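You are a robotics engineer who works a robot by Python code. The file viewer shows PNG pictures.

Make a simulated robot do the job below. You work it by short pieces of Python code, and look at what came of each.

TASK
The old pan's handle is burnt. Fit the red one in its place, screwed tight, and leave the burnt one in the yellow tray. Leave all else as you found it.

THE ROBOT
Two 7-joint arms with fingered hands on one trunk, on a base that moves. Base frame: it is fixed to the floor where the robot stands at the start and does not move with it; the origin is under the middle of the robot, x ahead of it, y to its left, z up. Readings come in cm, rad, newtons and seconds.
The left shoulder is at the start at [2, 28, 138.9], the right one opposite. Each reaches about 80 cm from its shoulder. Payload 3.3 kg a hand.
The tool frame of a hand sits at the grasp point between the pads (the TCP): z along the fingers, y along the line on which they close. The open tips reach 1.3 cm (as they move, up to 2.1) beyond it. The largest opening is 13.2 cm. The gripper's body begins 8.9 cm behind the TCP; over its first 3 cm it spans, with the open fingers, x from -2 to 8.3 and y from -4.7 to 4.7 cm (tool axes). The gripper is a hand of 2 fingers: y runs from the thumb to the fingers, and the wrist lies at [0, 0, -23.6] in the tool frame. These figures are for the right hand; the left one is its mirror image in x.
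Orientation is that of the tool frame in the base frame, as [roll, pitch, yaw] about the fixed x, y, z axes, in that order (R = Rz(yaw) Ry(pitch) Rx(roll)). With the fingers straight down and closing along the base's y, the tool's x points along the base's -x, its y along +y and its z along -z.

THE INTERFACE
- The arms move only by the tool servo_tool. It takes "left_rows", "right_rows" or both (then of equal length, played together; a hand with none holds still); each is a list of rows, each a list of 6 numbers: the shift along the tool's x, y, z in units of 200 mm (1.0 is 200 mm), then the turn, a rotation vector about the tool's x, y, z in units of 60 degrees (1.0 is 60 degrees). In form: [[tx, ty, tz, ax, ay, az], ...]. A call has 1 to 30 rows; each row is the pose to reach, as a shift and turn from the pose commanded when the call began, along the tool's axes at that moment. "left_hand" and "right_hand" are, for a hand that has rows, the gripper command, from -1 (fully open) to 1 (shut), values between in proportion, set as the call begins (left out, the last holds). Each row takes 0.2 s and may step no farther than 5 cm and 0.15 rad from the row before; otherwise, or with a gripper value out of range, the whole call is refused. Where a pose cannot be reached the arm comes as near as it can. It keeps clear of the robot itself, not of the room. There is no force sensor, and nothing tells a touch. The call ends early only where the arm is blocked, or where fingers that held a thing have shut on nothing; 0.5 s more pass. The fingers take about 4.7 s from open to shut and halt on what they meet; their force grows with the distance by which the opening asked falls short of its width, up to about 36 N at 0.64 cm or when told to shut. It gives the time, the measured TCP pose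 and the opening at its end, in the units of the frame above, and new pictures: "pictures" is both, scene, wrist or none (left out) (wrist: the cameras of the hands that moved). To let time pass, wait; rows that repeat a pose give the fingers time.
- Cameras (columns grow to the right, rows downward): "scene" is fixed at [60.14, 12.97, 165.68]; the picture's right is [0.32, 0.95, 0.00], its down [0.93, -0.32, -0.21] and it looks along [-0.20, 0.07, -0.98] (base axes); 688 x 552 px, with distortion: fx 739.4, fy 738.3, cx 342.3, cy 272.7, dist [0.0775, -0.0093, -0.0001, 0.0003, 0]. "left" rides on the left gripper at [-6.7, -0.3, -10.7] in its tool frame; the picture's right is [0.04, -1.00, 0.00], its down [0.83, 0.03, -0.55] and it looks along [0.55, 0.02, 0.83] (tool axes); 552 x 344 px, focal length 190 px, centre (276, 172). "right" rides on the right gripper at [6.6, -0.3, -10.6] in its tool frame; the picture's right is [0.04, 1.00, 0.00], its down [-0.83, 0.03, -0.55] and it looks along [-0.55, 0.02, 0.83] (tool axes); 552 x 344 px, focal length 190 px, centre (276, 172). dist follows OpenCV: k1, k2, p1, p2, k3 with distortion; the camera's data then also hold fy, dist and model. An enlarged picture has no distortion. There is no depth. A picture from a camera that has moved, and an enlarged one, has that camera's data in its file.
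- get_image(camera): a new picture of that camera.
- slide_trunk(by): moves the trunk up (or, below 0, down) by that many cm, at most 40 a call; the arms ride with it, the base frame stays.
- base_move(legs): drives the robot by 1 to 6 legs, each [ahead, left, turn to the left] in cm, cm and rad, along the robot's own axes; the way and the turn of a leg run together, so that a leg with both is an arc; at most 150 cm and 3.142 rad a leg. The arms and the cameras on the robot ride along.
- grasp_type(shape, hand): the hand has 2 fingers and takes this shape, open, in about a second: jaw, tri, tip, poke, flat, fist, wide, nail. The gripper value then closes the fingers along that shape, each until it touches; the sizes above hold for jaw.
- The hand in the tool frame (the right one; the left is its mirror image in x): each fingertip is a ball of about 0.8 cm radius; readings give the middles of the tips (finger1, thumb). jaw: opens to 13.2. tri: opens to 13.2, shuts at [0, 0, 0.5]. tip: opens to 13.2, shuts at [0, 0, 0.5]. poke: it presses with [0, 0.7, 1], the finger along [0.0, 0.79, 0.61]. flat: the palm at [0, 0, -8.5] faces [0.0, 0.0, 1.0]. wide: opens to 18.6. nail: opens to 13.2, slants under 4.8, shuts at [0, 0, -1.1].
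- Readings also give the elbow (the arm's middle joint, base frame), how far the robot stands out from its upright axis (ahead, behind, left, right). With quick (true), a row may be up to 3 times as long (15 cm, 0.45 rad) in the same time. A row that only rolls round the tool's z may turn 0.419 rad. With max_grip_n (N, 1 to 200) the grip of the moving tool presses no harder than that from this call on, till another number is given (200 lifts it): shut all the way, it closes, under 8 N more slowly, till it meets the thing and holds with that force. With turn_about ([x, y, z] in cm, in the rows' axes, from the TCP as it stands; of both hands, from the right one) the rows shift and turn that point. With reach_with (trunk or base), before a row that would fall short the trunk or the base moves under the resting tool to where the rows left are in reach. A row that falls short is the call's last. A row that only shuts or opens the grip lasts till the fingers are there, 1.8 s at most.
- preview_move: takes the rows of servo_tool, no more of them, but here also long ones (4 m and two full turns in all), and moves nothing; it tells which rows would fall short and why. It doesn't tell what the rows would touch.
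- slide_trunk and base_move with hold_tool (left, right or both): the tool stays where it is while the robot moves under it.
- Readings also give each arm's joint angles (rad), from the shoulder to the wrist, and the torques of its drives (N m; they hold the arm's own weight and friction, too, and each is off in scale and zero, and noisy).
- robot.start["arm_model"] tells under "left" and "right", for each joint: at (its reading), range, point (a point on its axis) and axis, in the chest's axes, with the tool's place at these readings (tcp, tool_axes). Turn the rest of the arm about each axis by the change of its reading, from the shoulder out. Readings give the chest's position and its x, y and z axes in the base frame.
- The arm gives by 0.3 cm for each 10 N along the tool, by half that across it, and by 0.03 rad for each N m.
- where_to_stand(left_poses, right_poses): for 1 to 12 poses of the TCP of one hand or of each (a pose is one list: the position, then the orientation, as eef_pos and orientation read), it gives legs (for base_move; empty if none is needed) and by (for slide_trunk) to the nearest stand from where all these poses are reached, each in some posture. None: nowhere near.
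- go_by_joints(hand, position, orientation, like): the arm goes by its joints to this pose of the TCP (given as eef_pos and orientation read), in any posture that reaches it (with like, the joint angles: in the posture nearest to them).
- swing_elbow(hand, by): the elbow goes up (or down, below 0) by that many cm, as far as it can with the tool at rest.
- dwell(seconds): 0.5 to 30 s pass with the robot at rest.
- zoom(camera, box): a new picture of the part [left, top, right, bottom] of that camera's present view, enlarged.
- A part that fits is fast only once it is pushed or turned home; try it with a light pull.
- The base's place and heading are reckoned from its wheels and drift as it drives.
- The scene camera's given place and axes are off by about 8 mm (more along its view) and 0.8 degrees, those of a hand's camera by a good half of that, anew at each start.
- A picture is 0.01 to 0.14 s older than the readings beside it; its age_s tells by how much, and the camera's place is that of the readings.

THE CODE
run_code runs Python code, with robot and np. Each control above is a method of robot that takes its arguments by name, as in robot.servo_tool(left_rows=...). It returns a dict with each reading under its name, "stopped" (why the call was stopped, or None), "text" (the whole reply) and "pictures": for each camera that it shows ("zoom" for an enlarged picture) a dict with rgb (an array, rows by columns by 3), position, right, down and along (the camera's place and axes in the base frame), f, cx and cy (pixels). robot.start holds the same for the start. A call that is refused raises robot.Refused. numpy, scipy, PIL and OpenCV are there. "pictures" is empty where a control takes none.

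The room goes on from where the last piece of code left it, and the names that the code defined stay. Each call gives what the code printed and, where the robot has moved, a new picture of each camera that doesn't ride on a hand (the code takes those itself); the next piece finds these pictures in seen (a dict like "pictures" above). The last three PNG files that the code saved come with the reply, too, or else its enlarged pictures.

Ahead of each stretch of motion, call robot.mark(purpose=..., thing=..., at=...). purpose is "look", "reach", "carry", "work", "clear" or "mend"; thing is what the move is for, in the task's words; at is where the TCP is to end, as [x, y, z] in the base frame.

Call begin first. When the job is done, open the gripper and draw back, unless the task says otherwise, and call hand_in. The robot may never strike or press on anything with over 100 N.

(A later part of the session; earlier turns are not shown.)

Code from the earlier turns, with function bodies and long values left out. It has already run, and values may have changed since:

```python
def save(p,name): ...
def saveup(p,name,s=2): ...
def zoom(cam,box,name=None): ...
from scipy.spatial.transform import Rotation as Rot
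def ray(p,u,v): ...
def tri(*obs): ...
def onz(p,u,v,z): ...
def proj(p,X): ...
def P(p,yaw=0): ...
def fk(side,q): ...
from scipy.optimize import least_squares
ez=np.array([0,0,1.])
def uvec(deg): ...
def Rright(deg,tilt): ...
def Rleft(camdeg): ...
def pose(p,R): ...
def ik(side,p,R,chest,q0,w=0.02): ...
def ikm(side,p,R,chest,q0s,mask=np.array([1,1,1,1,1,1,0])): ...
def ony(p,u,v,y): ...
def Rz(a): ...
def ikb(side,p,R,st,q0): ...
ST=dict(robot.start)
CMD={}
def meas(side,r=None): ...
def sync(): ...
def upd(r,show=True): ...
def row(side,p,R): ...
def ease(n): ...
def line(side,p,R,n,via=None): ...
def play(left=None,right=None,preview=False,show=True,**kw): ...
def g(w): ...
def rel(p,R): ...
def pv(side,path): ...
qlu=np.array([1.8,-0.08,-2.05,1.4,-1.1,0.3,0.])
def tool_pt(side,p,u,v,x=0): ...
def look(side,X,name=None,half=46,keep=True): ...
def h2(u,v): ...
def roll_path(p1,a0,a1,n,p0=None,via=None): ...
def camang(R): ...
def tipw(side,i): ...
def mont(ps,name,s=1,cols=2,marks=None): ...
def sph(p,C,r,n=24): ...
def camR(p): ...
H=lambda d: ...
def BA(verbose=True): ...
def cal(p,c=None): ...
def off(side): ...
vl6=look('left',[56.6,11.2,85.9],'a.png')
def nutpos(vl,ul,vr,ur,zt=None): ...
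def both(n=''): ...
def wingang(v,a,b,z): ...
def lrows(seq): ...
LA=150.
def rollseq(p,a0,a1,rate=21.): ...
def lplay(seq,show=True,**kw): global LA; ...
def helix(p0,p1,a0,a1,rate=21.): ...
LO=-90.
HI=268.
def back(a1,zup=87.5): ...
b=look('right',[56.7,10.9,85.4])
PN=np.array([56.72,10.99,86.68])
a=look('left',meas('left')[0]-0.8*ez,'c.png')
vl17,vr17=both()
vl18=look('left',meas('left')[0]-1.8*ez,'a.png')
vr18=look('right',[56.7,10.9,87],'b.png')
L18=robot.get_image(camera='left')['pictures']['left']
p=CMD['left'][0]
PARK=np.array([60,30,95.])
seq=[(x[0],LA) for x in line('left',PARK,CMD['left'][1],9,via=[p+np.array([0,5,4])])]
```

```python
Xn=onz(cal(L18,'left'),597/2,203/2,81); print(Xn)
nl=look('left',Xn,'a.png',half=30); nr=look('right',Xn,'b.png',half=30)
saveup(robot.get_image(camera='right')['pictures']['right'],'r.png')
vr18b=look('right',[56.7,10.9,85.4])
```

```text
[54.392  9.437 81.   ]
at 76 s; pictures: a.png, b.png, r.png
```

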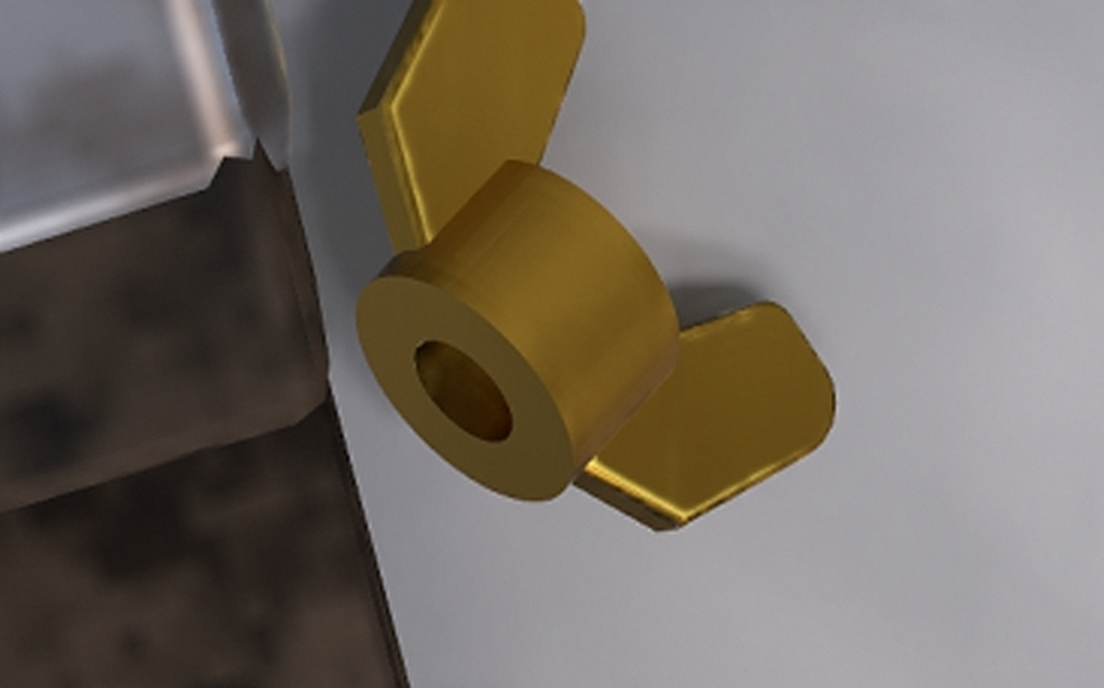

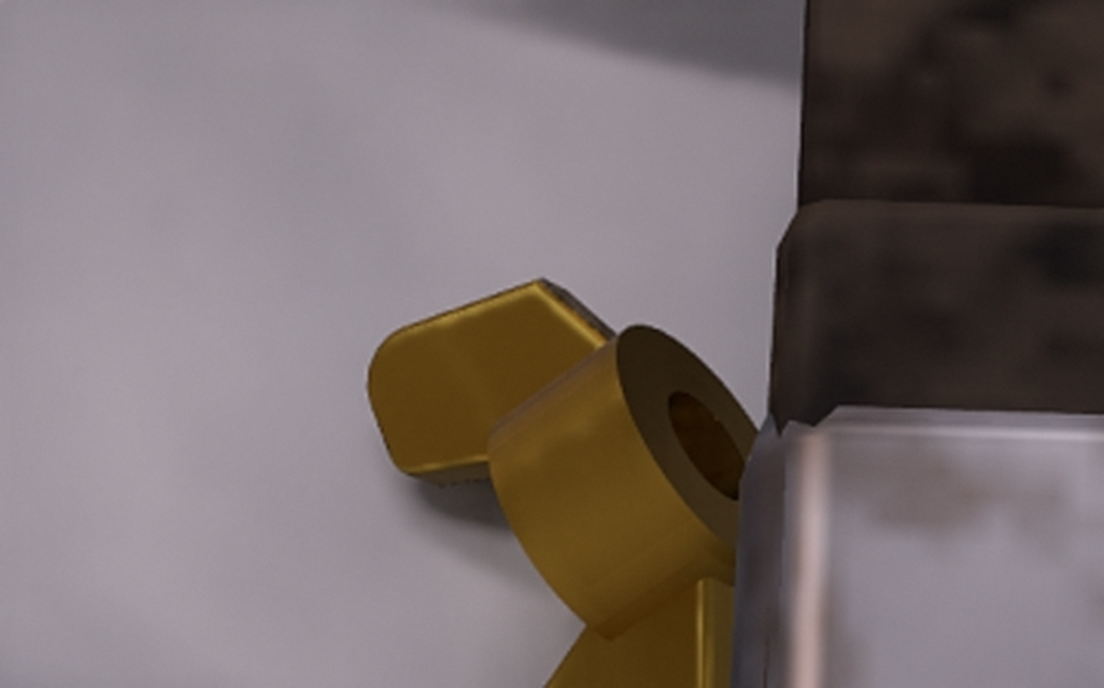

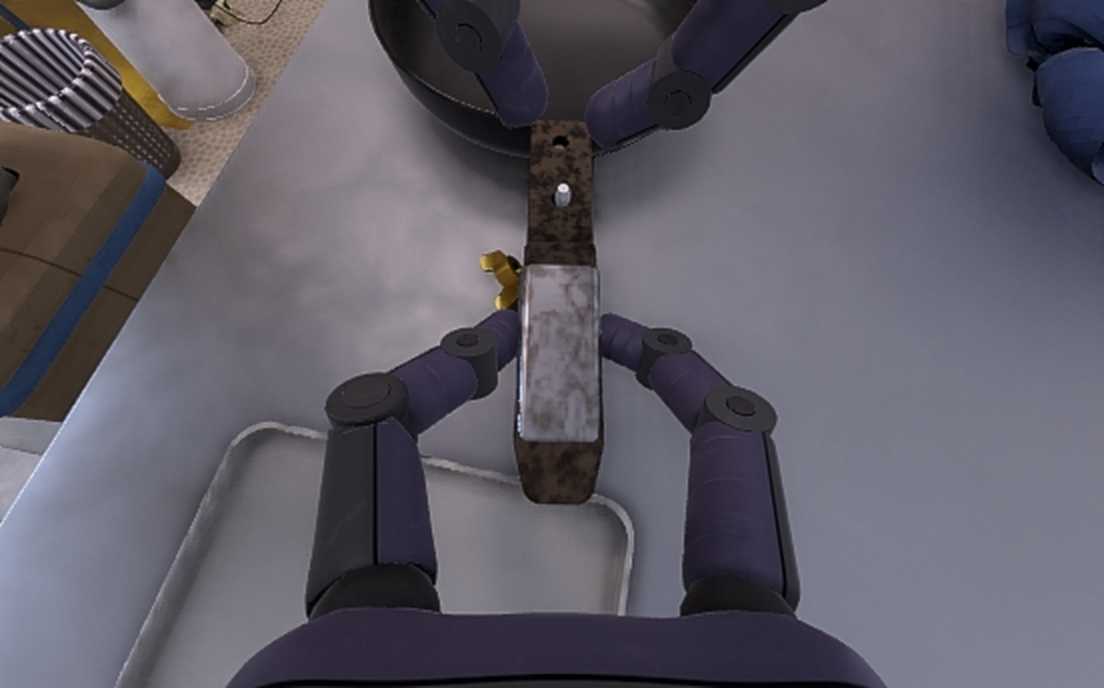

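```python
nl=look('left',Xn+np.array([0,-0.3,0]),None,half=40); saveup(nl,'a.png')
nr=look('right',Xn+np.array([0,-0.3,0]),None,half=40); saveup(nr,'b.png')
# wing outline from the upright view vl6 (wing plane known)
def onplane(p,u,v,X,n):
    o,d=ray(p,u,v); return o+d*((X-o)@n)/(d@n)
v=cal(vl6); C=onz(v,*h2(597,368),86.08); w=uvec(101.8); n=uvec(11.8)
for uv in ((672,208),(758,165),(820,215),(718,325),(650,290),(470,405),(412,455),(368,590),(490,500),(512,412)):
    Y=onplane(v,*h2(*uv),C+0.15*n,n)-C; print(uv,round(Y@w,2),round(Y[2]+0.9,2))
v=cal(vr17); C=onz(v,*h2(560,318),86.85); print(np.linalg.norm(onz(v,*h2(507,318),86.85)-onz(v,*h2(614,318),86.85)),wingang(vr17,(818,140),(300,305),87.6))
w=uvec(36); n=uvec(-54)
for uv in ((462,449),(362,450),(311,325),(328,297),(417,269),(492,362),(464,375)):
    Y=onplane(v,*h2(*uv),C+0.15*n,n)-C; print(uv,round(Y@w,2),round(Y[2]+0.9,2))
```

```text
(672, 208) -0.75 0.19
(758, 165) -1.36 0.53
(820, 215) -1.67 1.56
(718, 325) -0.97 1.8
(650, 290) -0.54 0.89
(470, 405) 0.87 0.47
(412, 455) 1.36 0.48
(368, 590) 1.64 1.57
(490, 500) 0.67 1.68
(512, 412) 0.52 0.95
0.6507610272246424 (np.float64(36.550468508197525), np.float64(3.265810495507225), array([56.433, 11.027, 87.6  ]))
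(462, 449) -0.69 0.22
(362, 450) -1.36 0.5
(311, 325) -1.64 1.63
(328, 297) -1.53 1.8
(417, 269) -1.0 1.8
(492, 362) -0.51 0.9
(464, 375) -0.69 0.86
at 76 s; pictures: a.png, b.png
```

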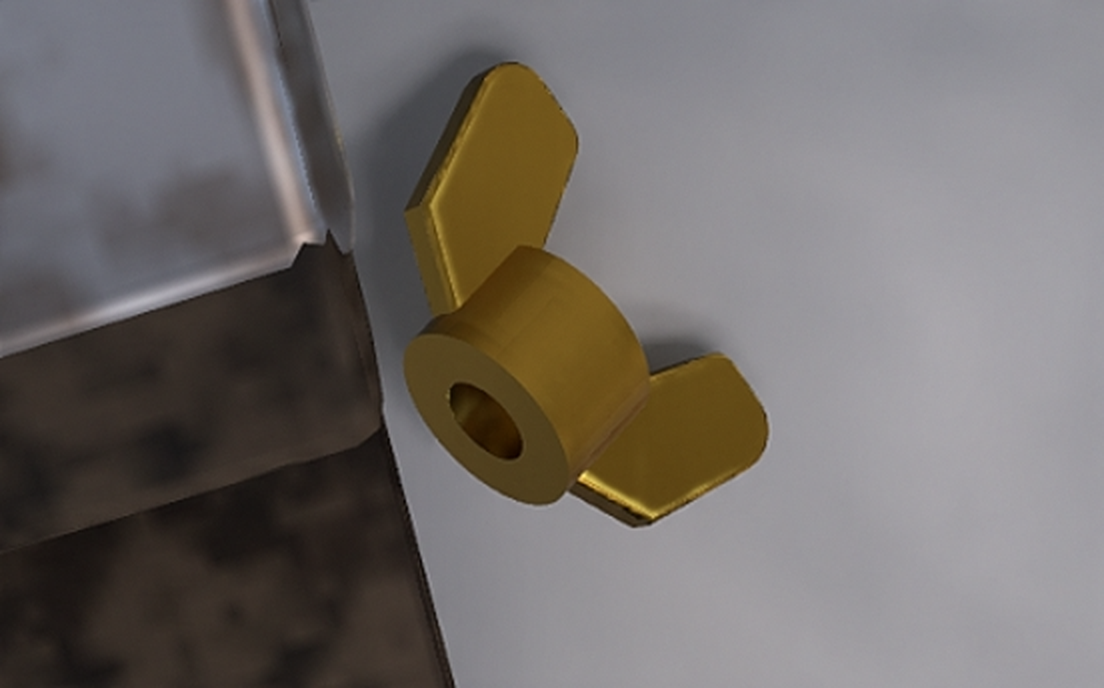

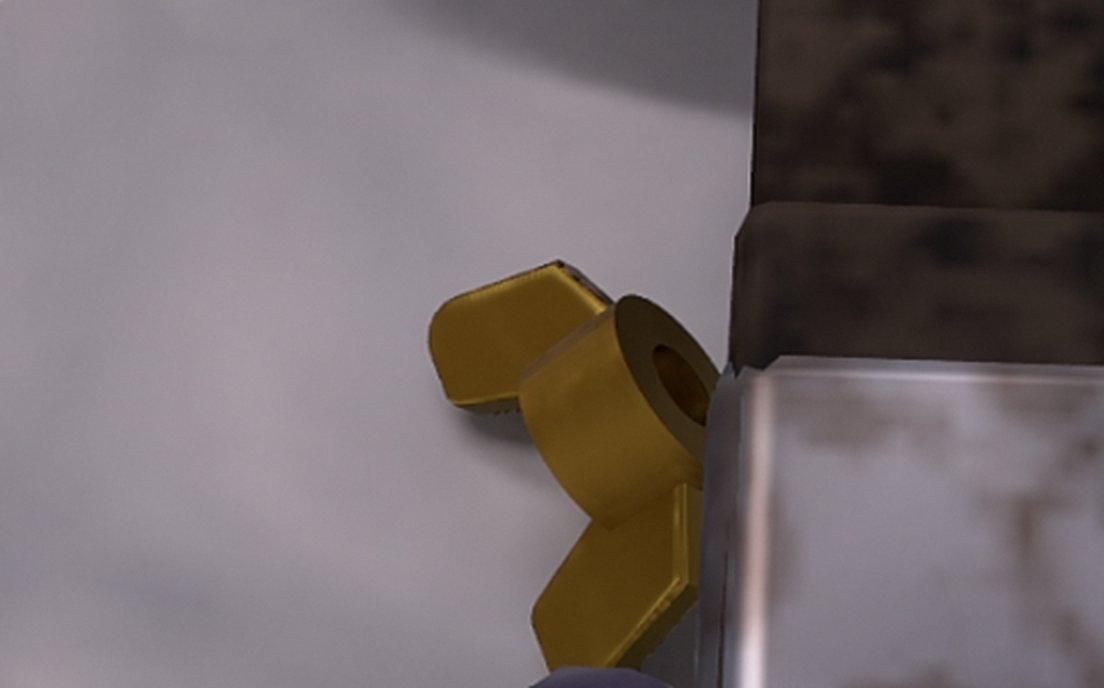

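```python
def nutframe(yaw,tilt):
    d=uvec(yaw); t=np.radians(tilt); a=-d*np.cos(t)-ez*np.sin(t); n=-d*np.sin(t)+ez*np.cos(t); s=uvec(yaw+90)
    return np.column_stack([s,n,a])
NOBS=[(cal(nl),(486,420),(0,0,0)),(cal(nl),(430,203),(-1.37,.15,.5)),(cal(nl),(405,210),(-1.37,-.15,.5)),(cal(nl),(650,518),(1.37,.15,.5)),(cal(nl),(577,140),(-1.0,.15,1.78)),(cal(nl),(723,354),(1.0,.15,1.78)),
(cal(nr),(556,264),(1.37,.15,.5)),(cal(nr),(686,580),(-1.37,.15,.5)),(cal(nr),(697,597),(-1.37,-.15,.5)),(cal(nr),(453,401),(1,.15,1.78)),(cal(nr),(532,612),(-1,.15,1.78))]
def fitnut(obs,x0):
    f=lambda x: np.concatenate([proj(p,x[:3]+nutframe(x[3],x[4])@np.array(m))-h2(*uv) for p,uv,m in obs])
    s=least_squares(f,x0); print(s.x,np.round(s.fun,1)); return s.x
x=fitnut(NOBS,[54.5,9.5,81.5,45,33.7]); F=nutframe(x[3],x[4]); NB=x[:3]
print('table',(NB+F@[0,-.75,.9])[2],(NB+F@[0,-.15,1.8])[2],'grip centre',NB+F@[0,0,1.0])
print('stud',tri((cal(vl18),*h2(571,213)),(cal(vr18),*h2(561,665))),onz(cal(vl18),*h2(571,213),85.87),onz(cal(vr18),*h2(561,665),85.87))
print(ST['chest position'],ST['robot x, y, heading'])
STAND=(19.3,5.2,0.026,-22.7)
qrn=np.array(ST['right_joint angles'])
GC=NB+F@[0,0,1.0]
for t in (45,52,60):
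    print(t,*ikb('right',GC,Rright(x[3],t),STAND,qrn))
flip=Rot.from_rotvec([0,0,np.pi]).as_matrix()
for yaw in (45,70,90):
    q0=qrn.copy(); q0[6]=-1
    print('place',yaw,*ikb('right',np.array([49,11,81.6]),Rright(yaw,45)@flip,STAND,q0))
print('left at nut',*ikb('left',np.array([49,11,81.8]),Rleft(230),STAND,np.array(ST['left_joint angles'])))
print('left at burnt',*ikb('left',np.array([57.4,7.4,85.2]),Rleft(101.6),STAND,qlu))
print('left at tray',*ikb('left',np.array([46.3,50,82]),Rleft(90),STAND,qlu),*ikb('left',np.array([46.3,50,88]),Rleft(90),STAND,qlu))
```

```text
[54.94   9.806 81.071 33.345 34.01 ] [ 5.4 -2.6  4.6 -1.9  6.1 -1.   5.1  0.2  5.7 -8.5  9.6  2.2 10.1 -1.2  5.1  0.4 11.5 -4.2  6.2 -3.4  7.5  5.7]
table 79.94565641448226 79.93960815399981 grip centre [54.247  9.351 80.511]
stud (array([56.675, 11.084, 85.805]), [0.09, 0.09]) [56.755 11.094 85.87 ] [56.603 10.982 85.87 ]
[19.37, 5.37, 115.9] [18.22, 5.52, 0.026]
45 [ 0.653  0.212 -1.311  1.979 -0.518 -1.366  3.002] 0.0 [ 39.955 -25.902  93.532]
52 [ 0.423  0.166 -1.504  1.963  0.929 -1.163  1.657] 0.0 [ 33.857 -24.648  89.604]
60 [ 0.505  0.217 -1.71   1.931  1.043 -0.981  1.773] 0.0 [ 35.455 -26.089  90.54 ]
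place 45 [ 0.736  0.144 -1.311  2.072 -1.151 -1.293  0.386] 0.0 [ 41.829 -23.88   95.012]
place 70 [ 0.584  0.254 -0.971  2.019 -1.133 -0.834 -0.304] 0.0 [ 38.969 -27.558  93.033]
place 90 [ 0.846  0.331 -1.148  1.845 -1.058 -0.372 -0.497] 0.0 [ 43.821 -29.393  98.221]
left at nut [ 1.782 -0.07  -2.     1.788 -1.092  0.117  2.687] 0.0 [ 48.688  29.194 121.187]
left at burnt [ 1.811 -0.226 -2.014  1.254 -1.161  0.377  0.111] 0.0 [ 47.629  24.756 121.699]
left at tray [ 1.988  1.251 -2.274  2.037 -1.243 -0.017 -0.859] 0.0 [ 30.4    60.292 119.134] [ 2.295  1.239 -2.379  2.099 -1.366  0.136 -0.814] 0.01 [ 29.24   60.191 122.245]
at 76 s; pictures: none, as the robot has not moved
```

```python
Sc=cal(seen['scene'],'scene'); PC=onz(Sc,427.5,333.5,85.2); PC0=onz(Sc,432,340,85.2); print(PC,PC0)
p0,R0_=CMD['right']; n=12
Rp=[(PC+Rz(np.radians(11*s))@(p0-PC),Rz(np.radians(11*s))@R0_) for s in ease(n)]
P1=NB+F@[0,-.75,.9]; print('P1',P1)
tgt=np.r_[(P1+1.7*uvec(30))[:2],87.6]
Lp=roll_path(tgt,LA,205,n)
play(Lp,Rp,preview=True)
print(ikb('right',*Rp[-1],STAND,qrn))
low=np.r_[tgt[:2],81.9]
print(robot.preview_move(left_rows=lrows([(tgt,205),(low,205),(low+4*uvec(203),205),(low+8*uvec(203),205),(low+9*uvec(203)+1.5*ez,205)]))['text'])
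```

```text
[53.072 25.206 85.2  ] [53.888 25.432 85.2  ]
P1 [54.667  9.627 79.946]
every row is in reach
left fingertips at the last pose, as now bent (base frame): [[56.8, 9.2, 87.0], [55.6, 11.9, 87.0]]
right fingertips at the last pose, as now bent (base frame): [[63.3, 7.4, 84.7], [59.9, 6.0, 84.7]]
(array([ 1.394,  0.118, -1.7  ,  0.781, -0.985,  0.834,  2.033]), np.float64(0.0), array([ 50.33 , -22.85 , 110.695]))
every row is in reach
left fingertips at the last pose, as now bent (base frame): [[48.5, 5.7, 82.8], [47.3, 8.3, 82.8]]
at 76 s; pictures: scene
```

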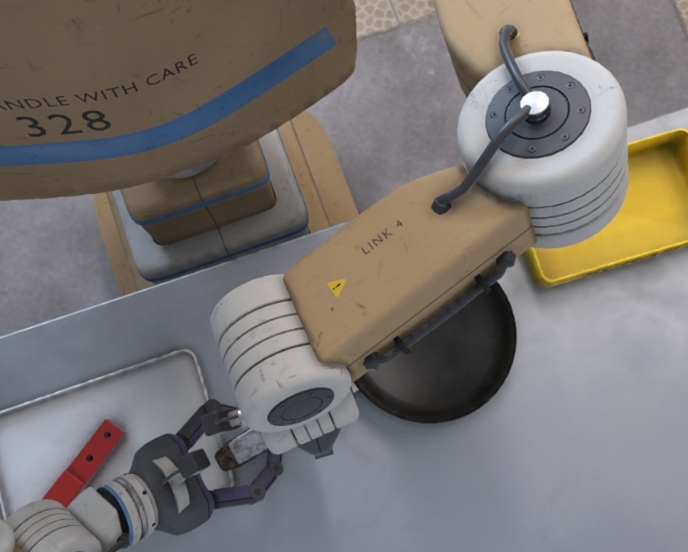

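```python
Rp=[(PC+np.array([0.8,0.2,0])*s+Rz(np.radians(10*s))@(p0-PC),Rz(np.radians(10*s))@R0_) for s in ease(n)]
tgt[2]=87.8; Lp=roll_path(tgt,LA,205,n)
robot.mark(purpose='mend',thing='fallen wing nut',at=[float(v) for v in tgt])
r=play(Lp,Rp,left_hand=g(0.1)); LA=205.
nl2=look('left',NB+F@[0,0,.8],'a.png',half=40); nr2=look('right',NB+F@[0,0,.8],'b.png',half=40)
saveup(robot.get_image(camera='left')['pictures']['left'],'l.png')
```

```text
t 79.1 stopped None
  left [56.25, 10.6, 87.61] [-3.138, 0.0, 0.434] gap 0.01 [[0.05, 0.74, 0.48], [-0.07, -0.71, 0.42]] 
     q [2.002, -0.12, -2.051, 1.51, -1.066, 0.419, 2.047] tq [11.91, 3.19, 4.01, -2.58, -0.03, 0.05, -0.02]
  right [62.15, 6.47, 84.88] [3.137, -0.904, 1.951] gap 2.51 [[0.01, 2.03, 0.42], [-0.01, -1.75, 0.36]] 
     q [1.414, 0.136, -1.595, 0.789, -1.073, 0.752, 1.979] tq [16.35, -0.79, 3.15, 1.11, 0.26, 0.98, 0.0]
at 79 s; pictures: scene, a.png, b.png, l.png
```

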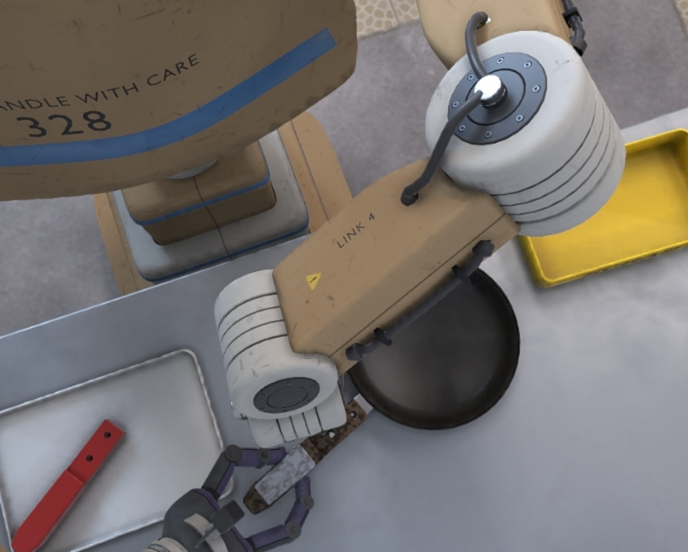

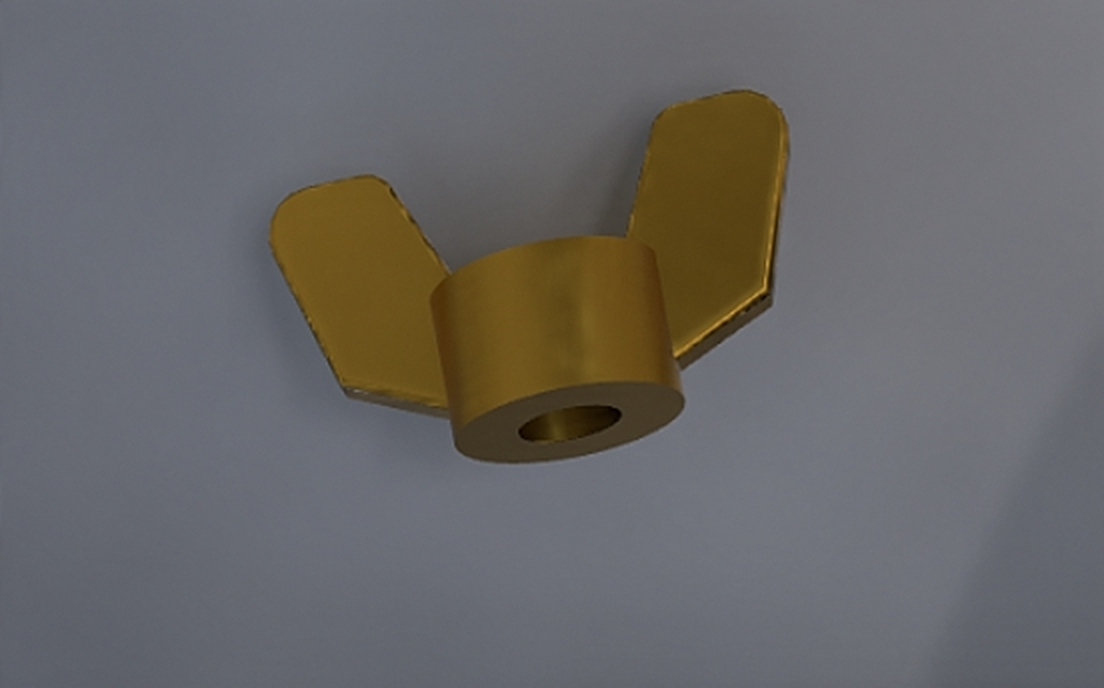

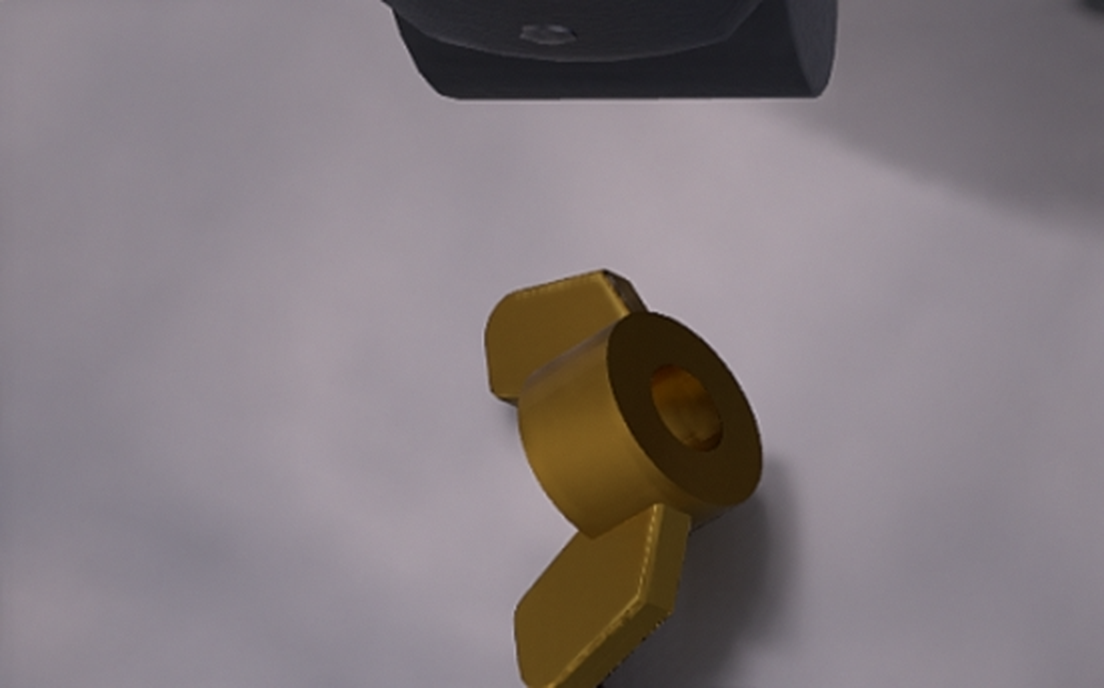

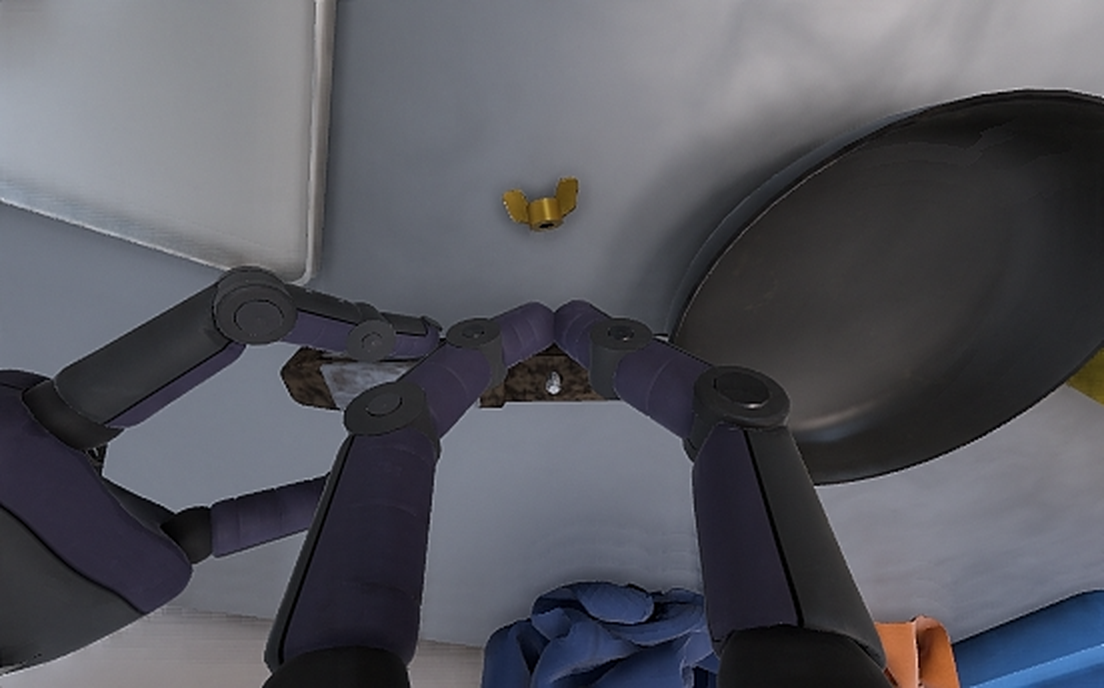

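```python
N2=[(cal(nl2),(570,423),(0,0,0)),(cal(nl2),(343,386),(-1.37,.15,.5)),(cal(nl2),(768,289),(1.37,.15,.5)),(cal(nl2),(380,178),(-1,.15,1.78)),(cal(nl2),(660,110),(1,.15,1.78))]
N3=[(cal(nr2),(686,407),(0,0,0)),(cal(nr2),(600,272),(1.37,.15,.5)),(cal(nr2),(642,601),(-1.37,.15,.5)),(cal(nr2),(671,613),(-1.37,-.15,.5)),(cal(nr2),(492,392),(1,.15,1.78)),(cal(nr2),(515,612),(-1,.15,1.78))]
fitnut(NOBS[:6]+N2,x); fitnut(NOBS[6:]+N3,x); fitnut(N2+N3,x); fitnut(N2,x); x=fitnut(NOBS+N2+N3,x)
F=nutframe(x[3],x[4]); NB=x[:3]; P1=NB+F@[0,-.75,.9]; print(P1)
Lf=cal(robot.get_image(camera='left')['pictures']['left'],'left')
print('stud',onz(Lf,*h2(553,388),85.85),'rim',onz(Lf,*h2(672,340),85.2),onz(Lf,*h2(700,280),85.2),'tray',onz(Lf,*h2(322,260),81.4),onz(Lf,*h2(335,0),81.4))
```

```text
[54.97   9.745 81.122 34.492 37.2  ] [  3.4  -5.9  -0.4  -5.    0.6  -3.    3.9  -4.8  -2.3 -12.    4.3  -2.9   5.2   3.9   5.9   3.6   4.3   5.   -1.3   5.4  11.6   3.9]
[54.816  9.769 81.121 33.738 34.266] [ 0.5 -2.2 -3.4 -0.7  3.2 -5.3 -2.7 -3.8 -0.7  5.3 -0.1  2.4  2.   0.4 -0.8 -0.   0.8  0.1  0.3 -1.5 -0.1  5.8]
[54.899  9.671 81.361 34.389 35.739] [ 1.8  2.1  0.6  1.3  2.4  2.3 -6.8  0.4  8.9 -1.6 -2.   1.1 -1.  -0.9 -1.4  0.6  0.8  0.5 -1.2 -0.6  0.1  7.9]
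[55.031  9.7   80.768 34.698 35.571] [ 0.3 -1.2  2.9 -0.8 -2.7  0.5 -5.4  1.6  4.9 -0. ]
[54.927  9.697 81.341 33.969 35.706] [  7.6  -5.5   4.9  -6.2   5.9  -4.6   8.7  -2.9   5.3 -13.6  11.5  -2.    5.1  -4.1   2.9  -0.9  10.   -5.8   2.7  -4.1   5.9   6.    2.9   4.5
   2.    2.9   3.7   5.6  -4.8   2.2  10.9   1.6   0.9   1.    2.6  -1.2   0.9   0.3   3.    0.3   2.1  -1.3   2.5   7.1]
[54.684  9.533 80.206]
stud [59.713 11.867 85.85 ] rim [56.138 15.532 85.2  ] [53.535 15.069 85.2  ] tray [60.133  0.785 81.4  ] [50.701  0.587 81.4  ]
at 79 s; pictures: none, as the robot has not moved
```

```python
p=CMD['left'][0]; low=np.array([56.02,10.24,81.95])
robot.mark(purpose='mend',thing='fallen wing nut',at=[56.1,10.3,81.9])
r=lplay([(p+(low-p)*s,LA) for s in ease(8)])
nl3=look('left',NB+np.array([.3,.2,0]),'a.png'); nr3=look('right',NB,'b.png')
```

```text
t 81.1 stopped None
  left [56.08, 10.33, 81.79] [-3.138, 0.0, 0.436] gap 0.01 [[0.05, 0.74, 0.48], [-0.07, -0.71, 0.42]] 
     q [1.855, -0.152, -2.114, 1.457, -1.019, 0.304, 2.035] tq [12.22, 1.58, 3.96, -2.08, 0.05, -0.04, -0.04]
  right [62.15, 6.47, 84.89] [3.137, -0.905, 1.953] gap 2.51 [[0.01, 2.03, 0.42], [-0.01, -1.75, 0.36]] 
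     q [1.414, 0.136, -1.595, 0.791, -1.073, 0.752, 1.979] tq [16.91, -0.99, 3.44, 1.31, 0.34, 1.07, -0.1]
at 81 s; pictures: scene, a.png, b.png
```

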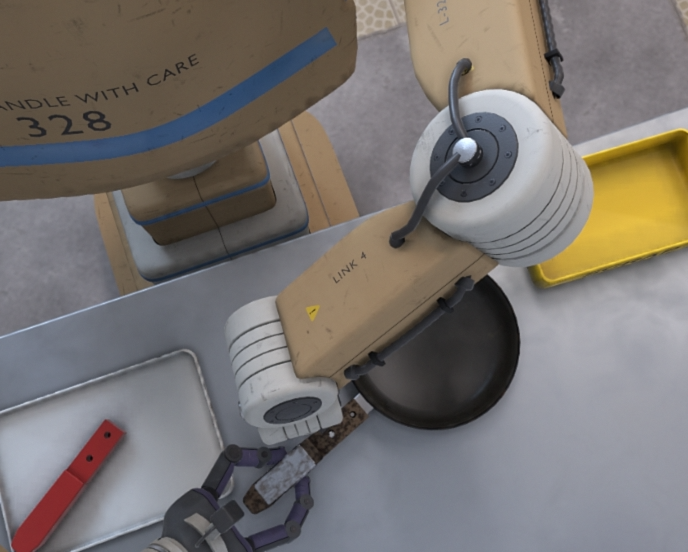

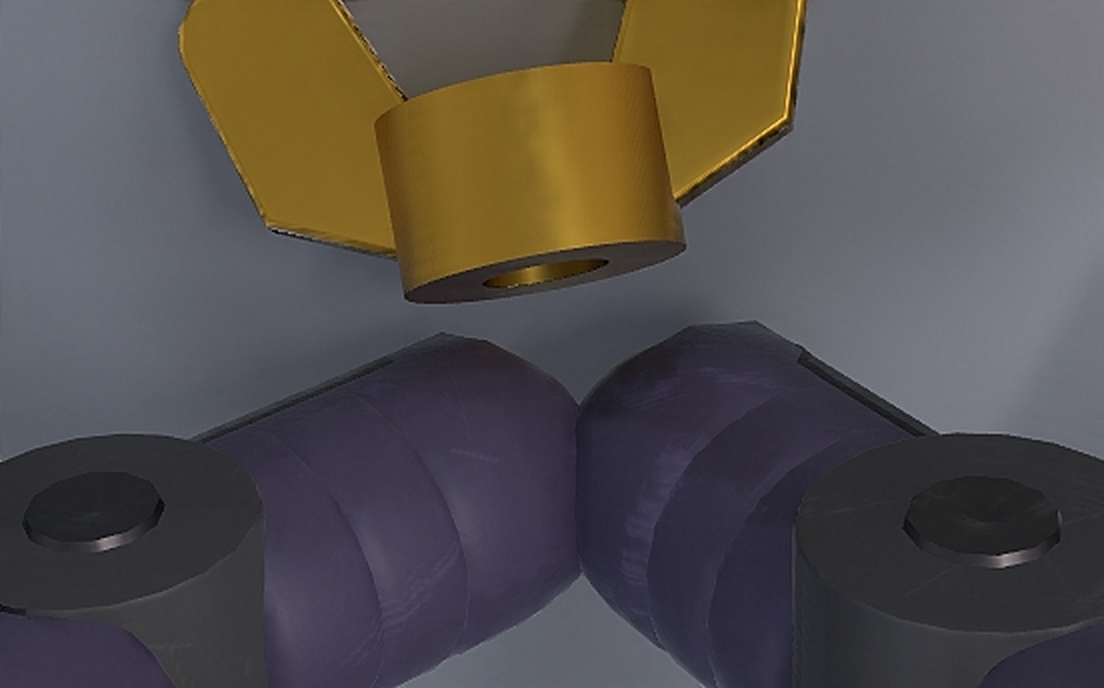

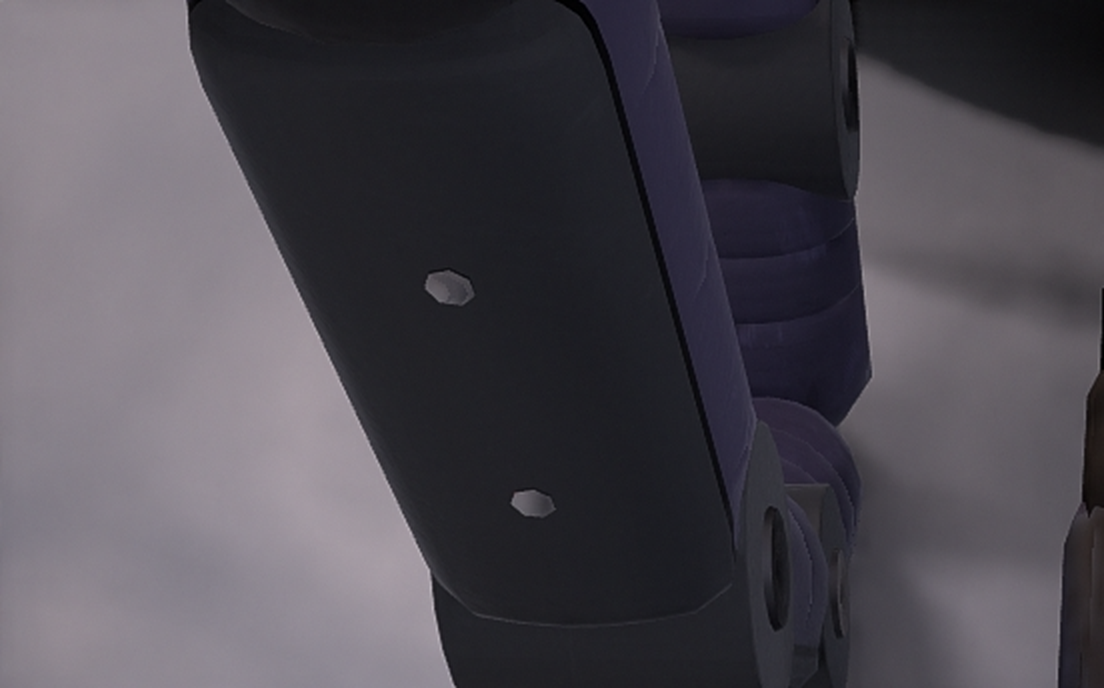

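```python
N4=[(cal(nl3),(546,272),(0,0,0)),(cal(nl3),(266,224),(-1.37,.15,.5)),(cal(nl3),(789,120),(1.37,.15,.5)),(cal(nl3),(405,297),(-.75,0,0)),(cal(nl3),(686,246),(.75,0,0))]
fitnut(N4+N3,x); fitnut(N4+N2,x)
p,R_=CMD['left']; p1=p+0.15*R_[:,1]+0.3*uvec(205)
robot.mark(purpose='mend',thing='fallen wing nut',at=[float(v) for v in p1+7*uvec(204)])
r=lplay([(p1,LA)]+[(p1+7*s*uvec(204),LA) for s in ease(13)])
nl4=look('left',meas('left')[0]+1.0*uvec(205)-0.6*ez,'a.png'); nr4=look('right',meas('left')[0]+1.0*uvec(205)-0.6*ez,'b.png')
```

```text
[54.936  9.613 81.414 33.705 35.605] [ 1.9  2.3 -0.5  0.2  6.2  0.9  0.2  3.2  5.   1.7 -2.5  3.3 -0.6  0.4 -3.2  3.  -0.9  3.  -1.4  0.2 -1.8  9.4]
[54.938  9.613 81.328 33.91  38.012] [  1.8  -1.3   0.7  -2.9   5.   -2.7   0.7  -0.2   4.4  -2.1  -3.6   2.5  -4.2   0.9  -2.8   3.9 -10.    2.1   4.9   1.9]
t 84.2 stopped None
  left [49.62, 7.19, 81.92] [-3.14, -0.002, 0.436] gap 0.01 [[0.05, 0.74, 0.48], [0.05, -0.58, 0.46]] 
     q [1.854, -0.216, -2.014, 1.649, -1.061, 0.199, 2.272] tq [10.49, 1.77, 4.61, -1.36, -0.01, 0.13, -0.02]
  right [62.13, 6.46, 84.88] [3.139, -0.905, 1.953] gap 2.51 [[0.01, 2.03, 0.42], [-0.01, -1.75, 0.36]] 
     q [1.412, 0.134, -1.6, 0.784, -1.07, 0.757, 1.977] tq [16.72, -0.51, 3.95, 1.77, 0.29, 0.89, -0.02]
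at 84 s; pictures: scene, a.png, b.png
```

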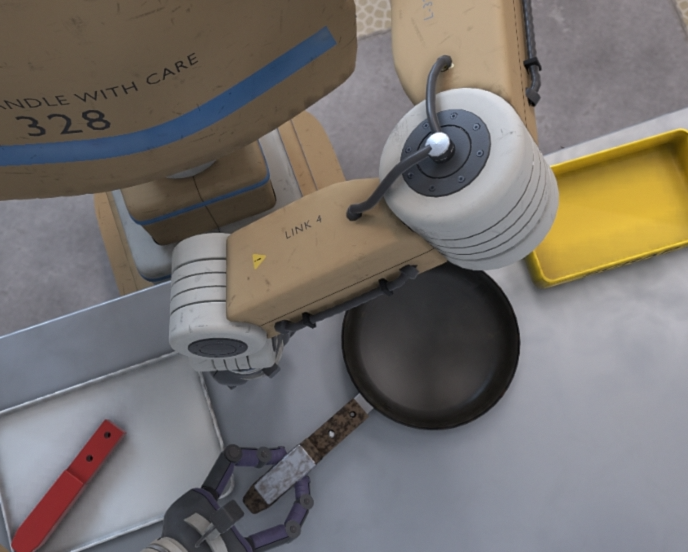

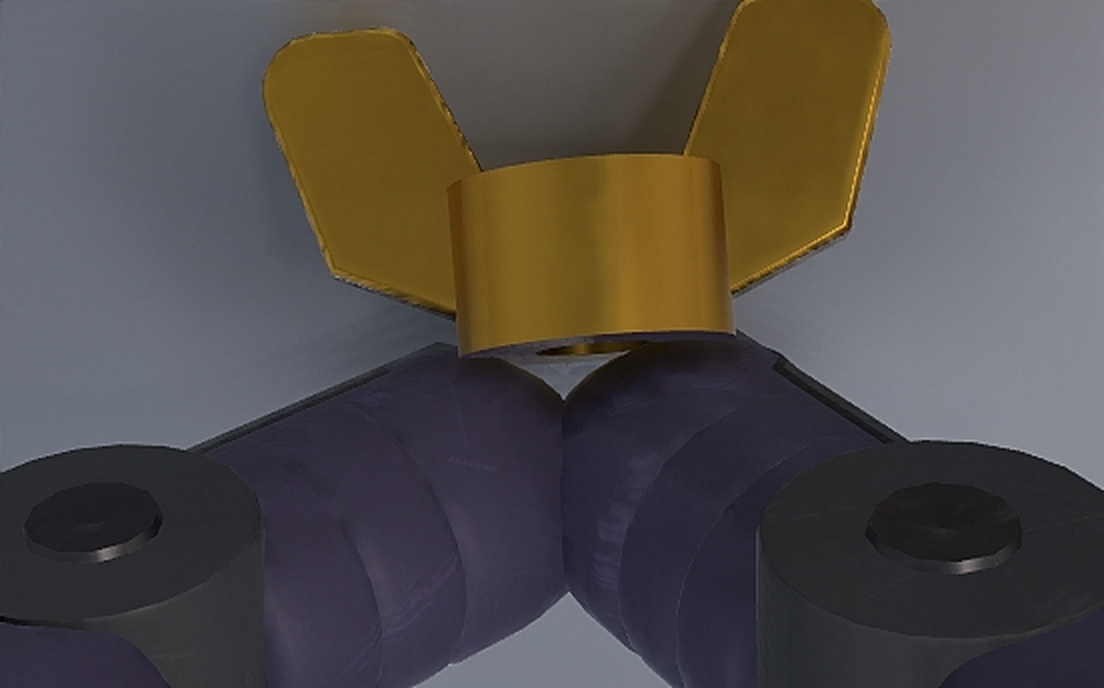

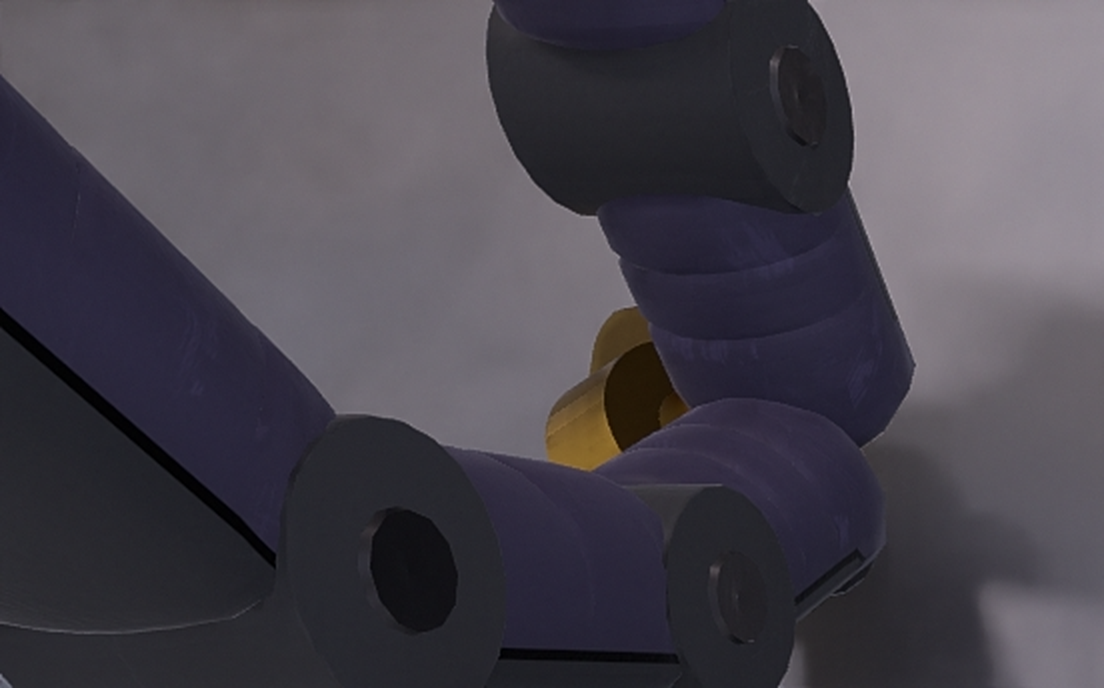

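```python
N5=[(cal(nl4),(597,346),(0,0,0)),(cal(nl4),(332,272),(-1.35,.15,.5)),(cal(nl4),(847,226),(1.35,.15,.5)),(cal(nl4),(458,357),(-.75,0,0)),(cal(nl4),(736,333),(.75,0,0)),(cal(nl4),(447,186),(-.75,0,.9)),(cal(nl4),(720,162),(.75,0,.9)),(cal(nl4),(403,33),(-1.02,.15,1.78))]
x=fitnut(N5,[48.8,6.9,81.3,28,34]); print(meas('left')[1].T@(x[:3]-meas('left')[0]))
for v,a_,b_ in ((nl4,(458,357),(736,333)),(nl3,(405,297),(686,246))):
  for z in (81.0,81.2,81.4):
    A=onz(cal(v),*h2(*a_),z);B=onz(cal(v),*h2(*b_),z); print(z,np.linalg.norm(A-B),(A+B)/2,v['tcp'][1].T@((A+B)/2-v['tcp'][0]))
print(CMD['left'][0],off('left'))
```

```text
[48.826  6.927 81.119 27.021 40.509] [ 0.5 -1.2  3.7 -3.5 -1.4  0.1  0.6 -1.4  0.7  0.1  1.1  3.   2.6  4.2 -7.9 -1.3]
[-0.832 -0.096  0.799]
81.0 1.5163315399841801 [48.893  6.949 81.   ] [-0.763 -0.088  0.919]
81.2 1.4889510404543962 [48.798  6.906 81.2  ] [-0.866 -0.089  0.718]
81.4 1.4615705409246114 [48.704  6.863 81.4  ] [-0.97  -0.09   0.518]
81.0 1.5047340307950288 [55.107  9.653 81.   ] [-1.168  0.205  0.789]
81.2 1.477087574562717 [55.017  9.617 81.2  ] [-1.265  0.199  0.589]
81.4 1.4494411183303972 [54.927  9.581 81.4  ] [-1.361  0.193  0.389]
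[49.417  7.13  81.95 ] [ 0.203  0.06  -0.03 ]
at 84 s; pictures: none, as the robot has not moved
```

```python
p,R_=CMD['left']; d_=uvec(27); lat=-0.15*R_[:,1]
seq=[(p+a*d_+b*ez+c*lat,205+2*c) for a,b,c in ((0.05,0.35,0),(-0.15,0.9,.3),(-0.6,1.35,.7),(-1.05,1.45,1),(-1.19,1.25,1),(-1.19,1.05,1),(-1.19,0.92,1))]
robot.mark(purpose='mend',thing='fallen wing nut',at=[float(v) for v in seq[-1][0]+3.4*d_])
r=lplay(seq); print(off('left'))
nl5=look('left',meas('left')[0]+0.3*uvec(205)-1.3*ez,'a.png'); nr5=look('right',meas('left')[0]-1.3*ez,'b.png')
```

```text
t 86.1 stopped None
  left [48.42, 6.74, 82.86] [-3.141, 0.001, 0.468] gap 0.01 [[0.04, 0.58, 0.41], [-0.03, -0.65, 0.4]] 
     q [1.866, -0.222, -1.972, 1.684, -1.091, 0.201, 2.344] tq [10.71, 2.74, 4.54, -1.05, -0.03, 0.03, -0.03]
  right [62.13, 6.46, 84.89] [3.137, -0.905, 1.953] gap 2.51 [[0.01, 2.03, 0.42], [-0.01, -1.75, 0.36]] 
     q [1.412, 0.134, -1.6, 0.784, -1.07, 0.756, 1.977] tq [16.97, -0.73, 3.11, 1.48, 0.32, 0.9, -0.02]
[ 0.127  0.014 -0.01 ]
at 86 s; pictures: scene, a.png, b.png
```

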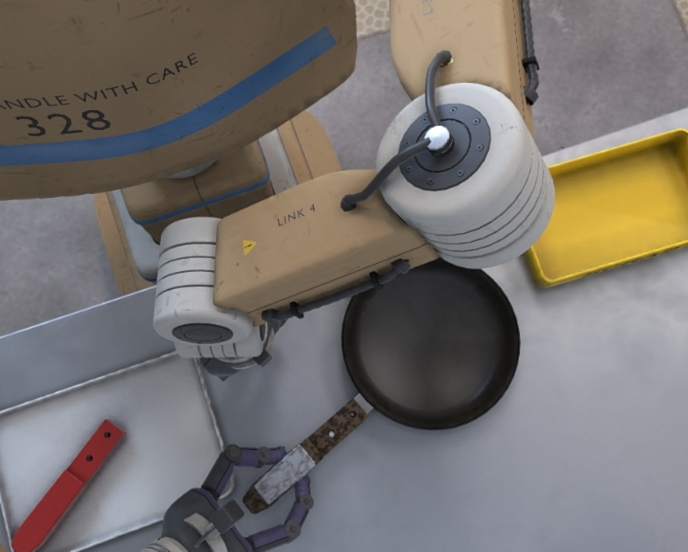

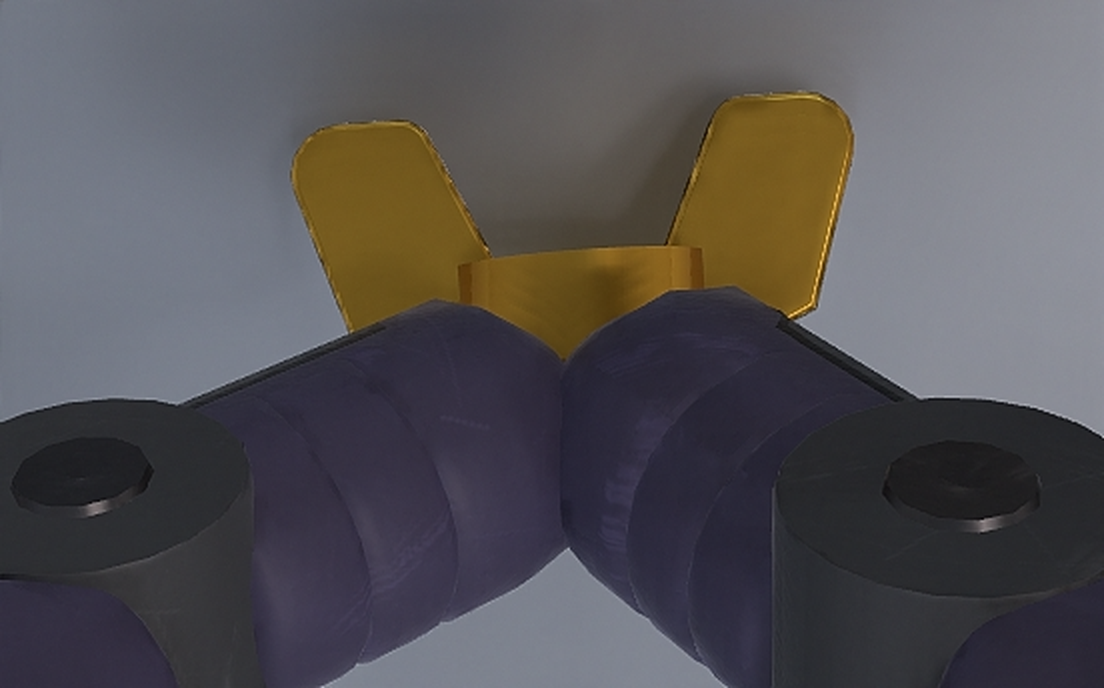

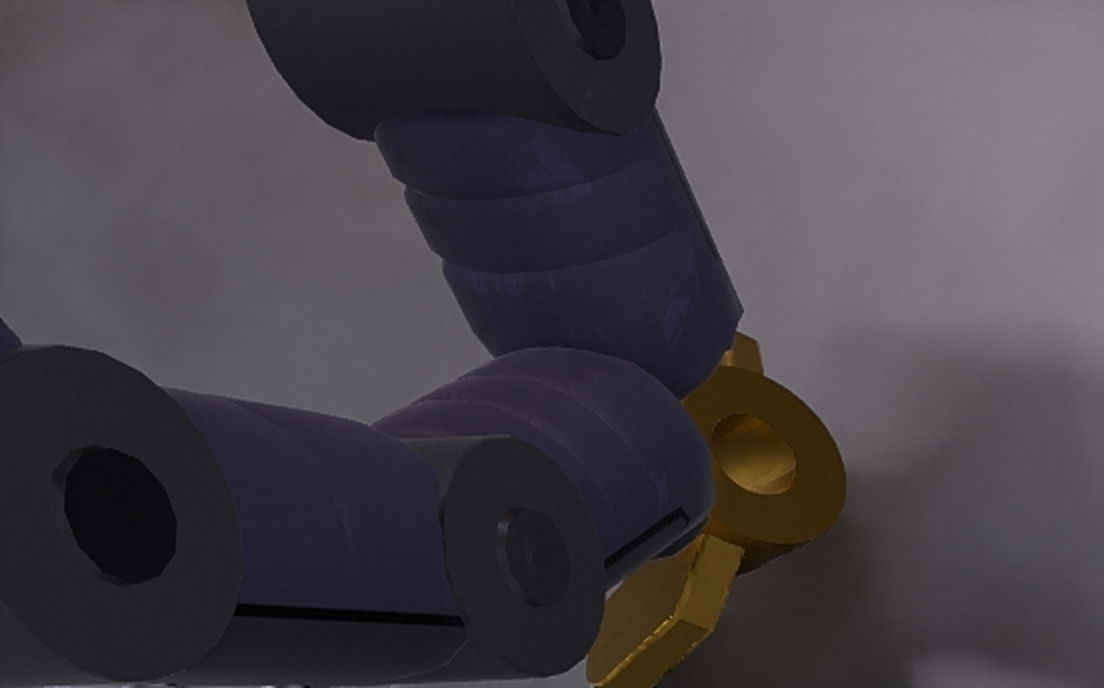

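```python
N6=[(cal(nl5),(458,268),(-.75,0,.9)),(cal(nl5),(703,250),(.75,0,.9)),(cal(nl5),(816,305),(1.35,.15,.5)),(cal(nl5),(419,125),(-1.02,.15,1.78)),(cal(nl5),(722,102),(1.02,.15,1.78))]
N7=[(cal(nr5),(754,454),(0,0,0)),(cal(nr5),(676,616),(-1.36,.15,.5)),(cal(nr5),(712,628),(-1.36,-.15,.5))]
x=fitnut(N6+N7,x); F=nutframe(x[3],x[4]); NB=x[:3]
for i in (0,1):
    b=F.T@(tipw('left',i)-NB); print(b,'dist to hub',np.hypot(np.hypot(b[0],b[1])-0.75,min(b[2],0)))
mont([cal(nr5)],'a.png',s=2,marks=[sph(cal(nr5),tipw('left',0),0.8)+sph(cal(nr5),tipw('left',1),0.88)])
```

```text
[48.665  6.993 81.373 29.092 37.511] [ 0.3  2.2  3.   1.3  0.4  0.9 -8.9  0.2 11.  -2.4 -5.4  1.3  0.7  3.7  3.6  3.7]
[-0.683  1.049 -0.401] dist to hub 0.6428634803172629
[ 0.549  1.071 -0.391] dist to hub 0.5985875013673718
at 86 s; pictures: a.png
```

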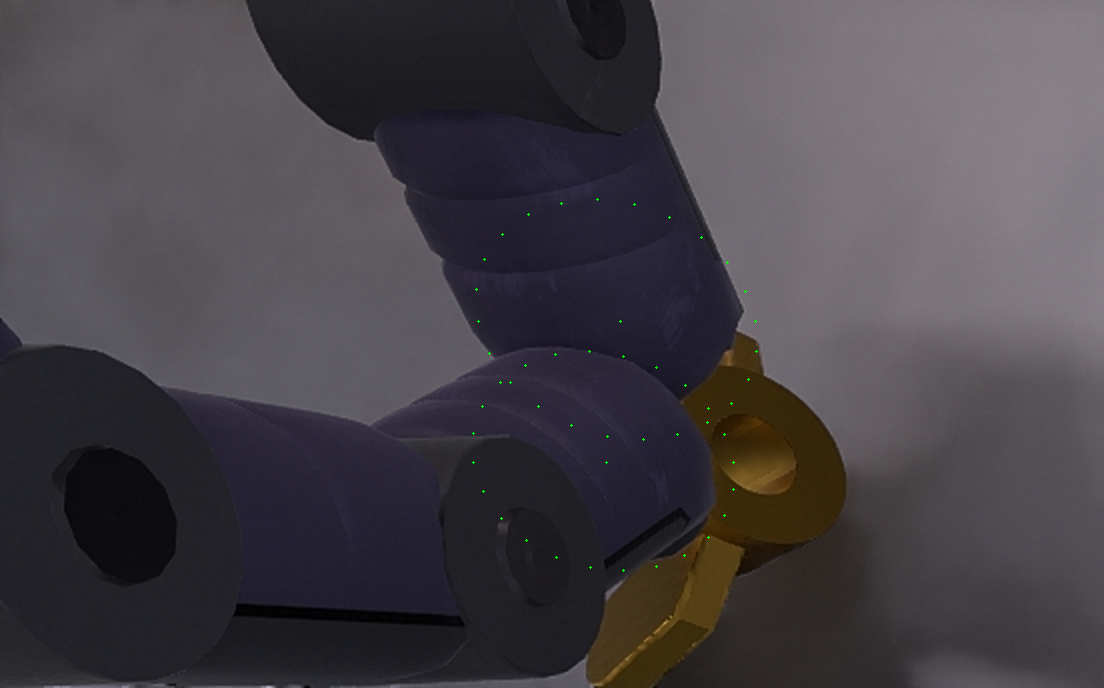

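```python
pR0=CMD['left'][0].copy(); d_=uvec(28)
def rp(d,z): return (pR0+(d-0.03)*d_+(z-2.43)*ez,LA)
r=lplay([rp(0.06,2.32),rp(0.3,2.27),rp(0.6,2.22),rp(0.9,2.13),rp(1.2,2.06),rp(1.4,2.04)]); print(off('left'))
nl6=look('left',meas('left')[0]+0.5*uvec(205)-1.3*ez,'a.png'); nr6=look('right',meas('left')[0]-1.3*ez,'b.png')
```

```text
t 87.8 stopped None
  left [49.43, 7.43, 82.43] [-3.141, 0.003, 0.468] gap 0.01 [[0.0, 0.69, 0.49], [-0.03, -0.53, 0.43]] 
     q [1.859, -0.201, -1.991, 1.658, -1.082, 0.206, 2.297] tq [10.04, 2.28, 3.26, -0.97, -0.27, -0.02, 0.01]
  right [62.12, 6.46, 84.89] [3.139, -0.905, 1.953] gap 2.51 [[0.01, 2.03, 0.42], [-0.01, -1.75, 0.36]] 
     q [1.412, 0.133, -1.6, 0.782, -1.07, 0.757, 1.977] tq [16.87, -0.11, 3.52, 1.36, 0.38, 0.9, -0.1]
[-0.073  0.061 -0.05 ]
at 88 s; pictures: scene, a.png, b.png
```

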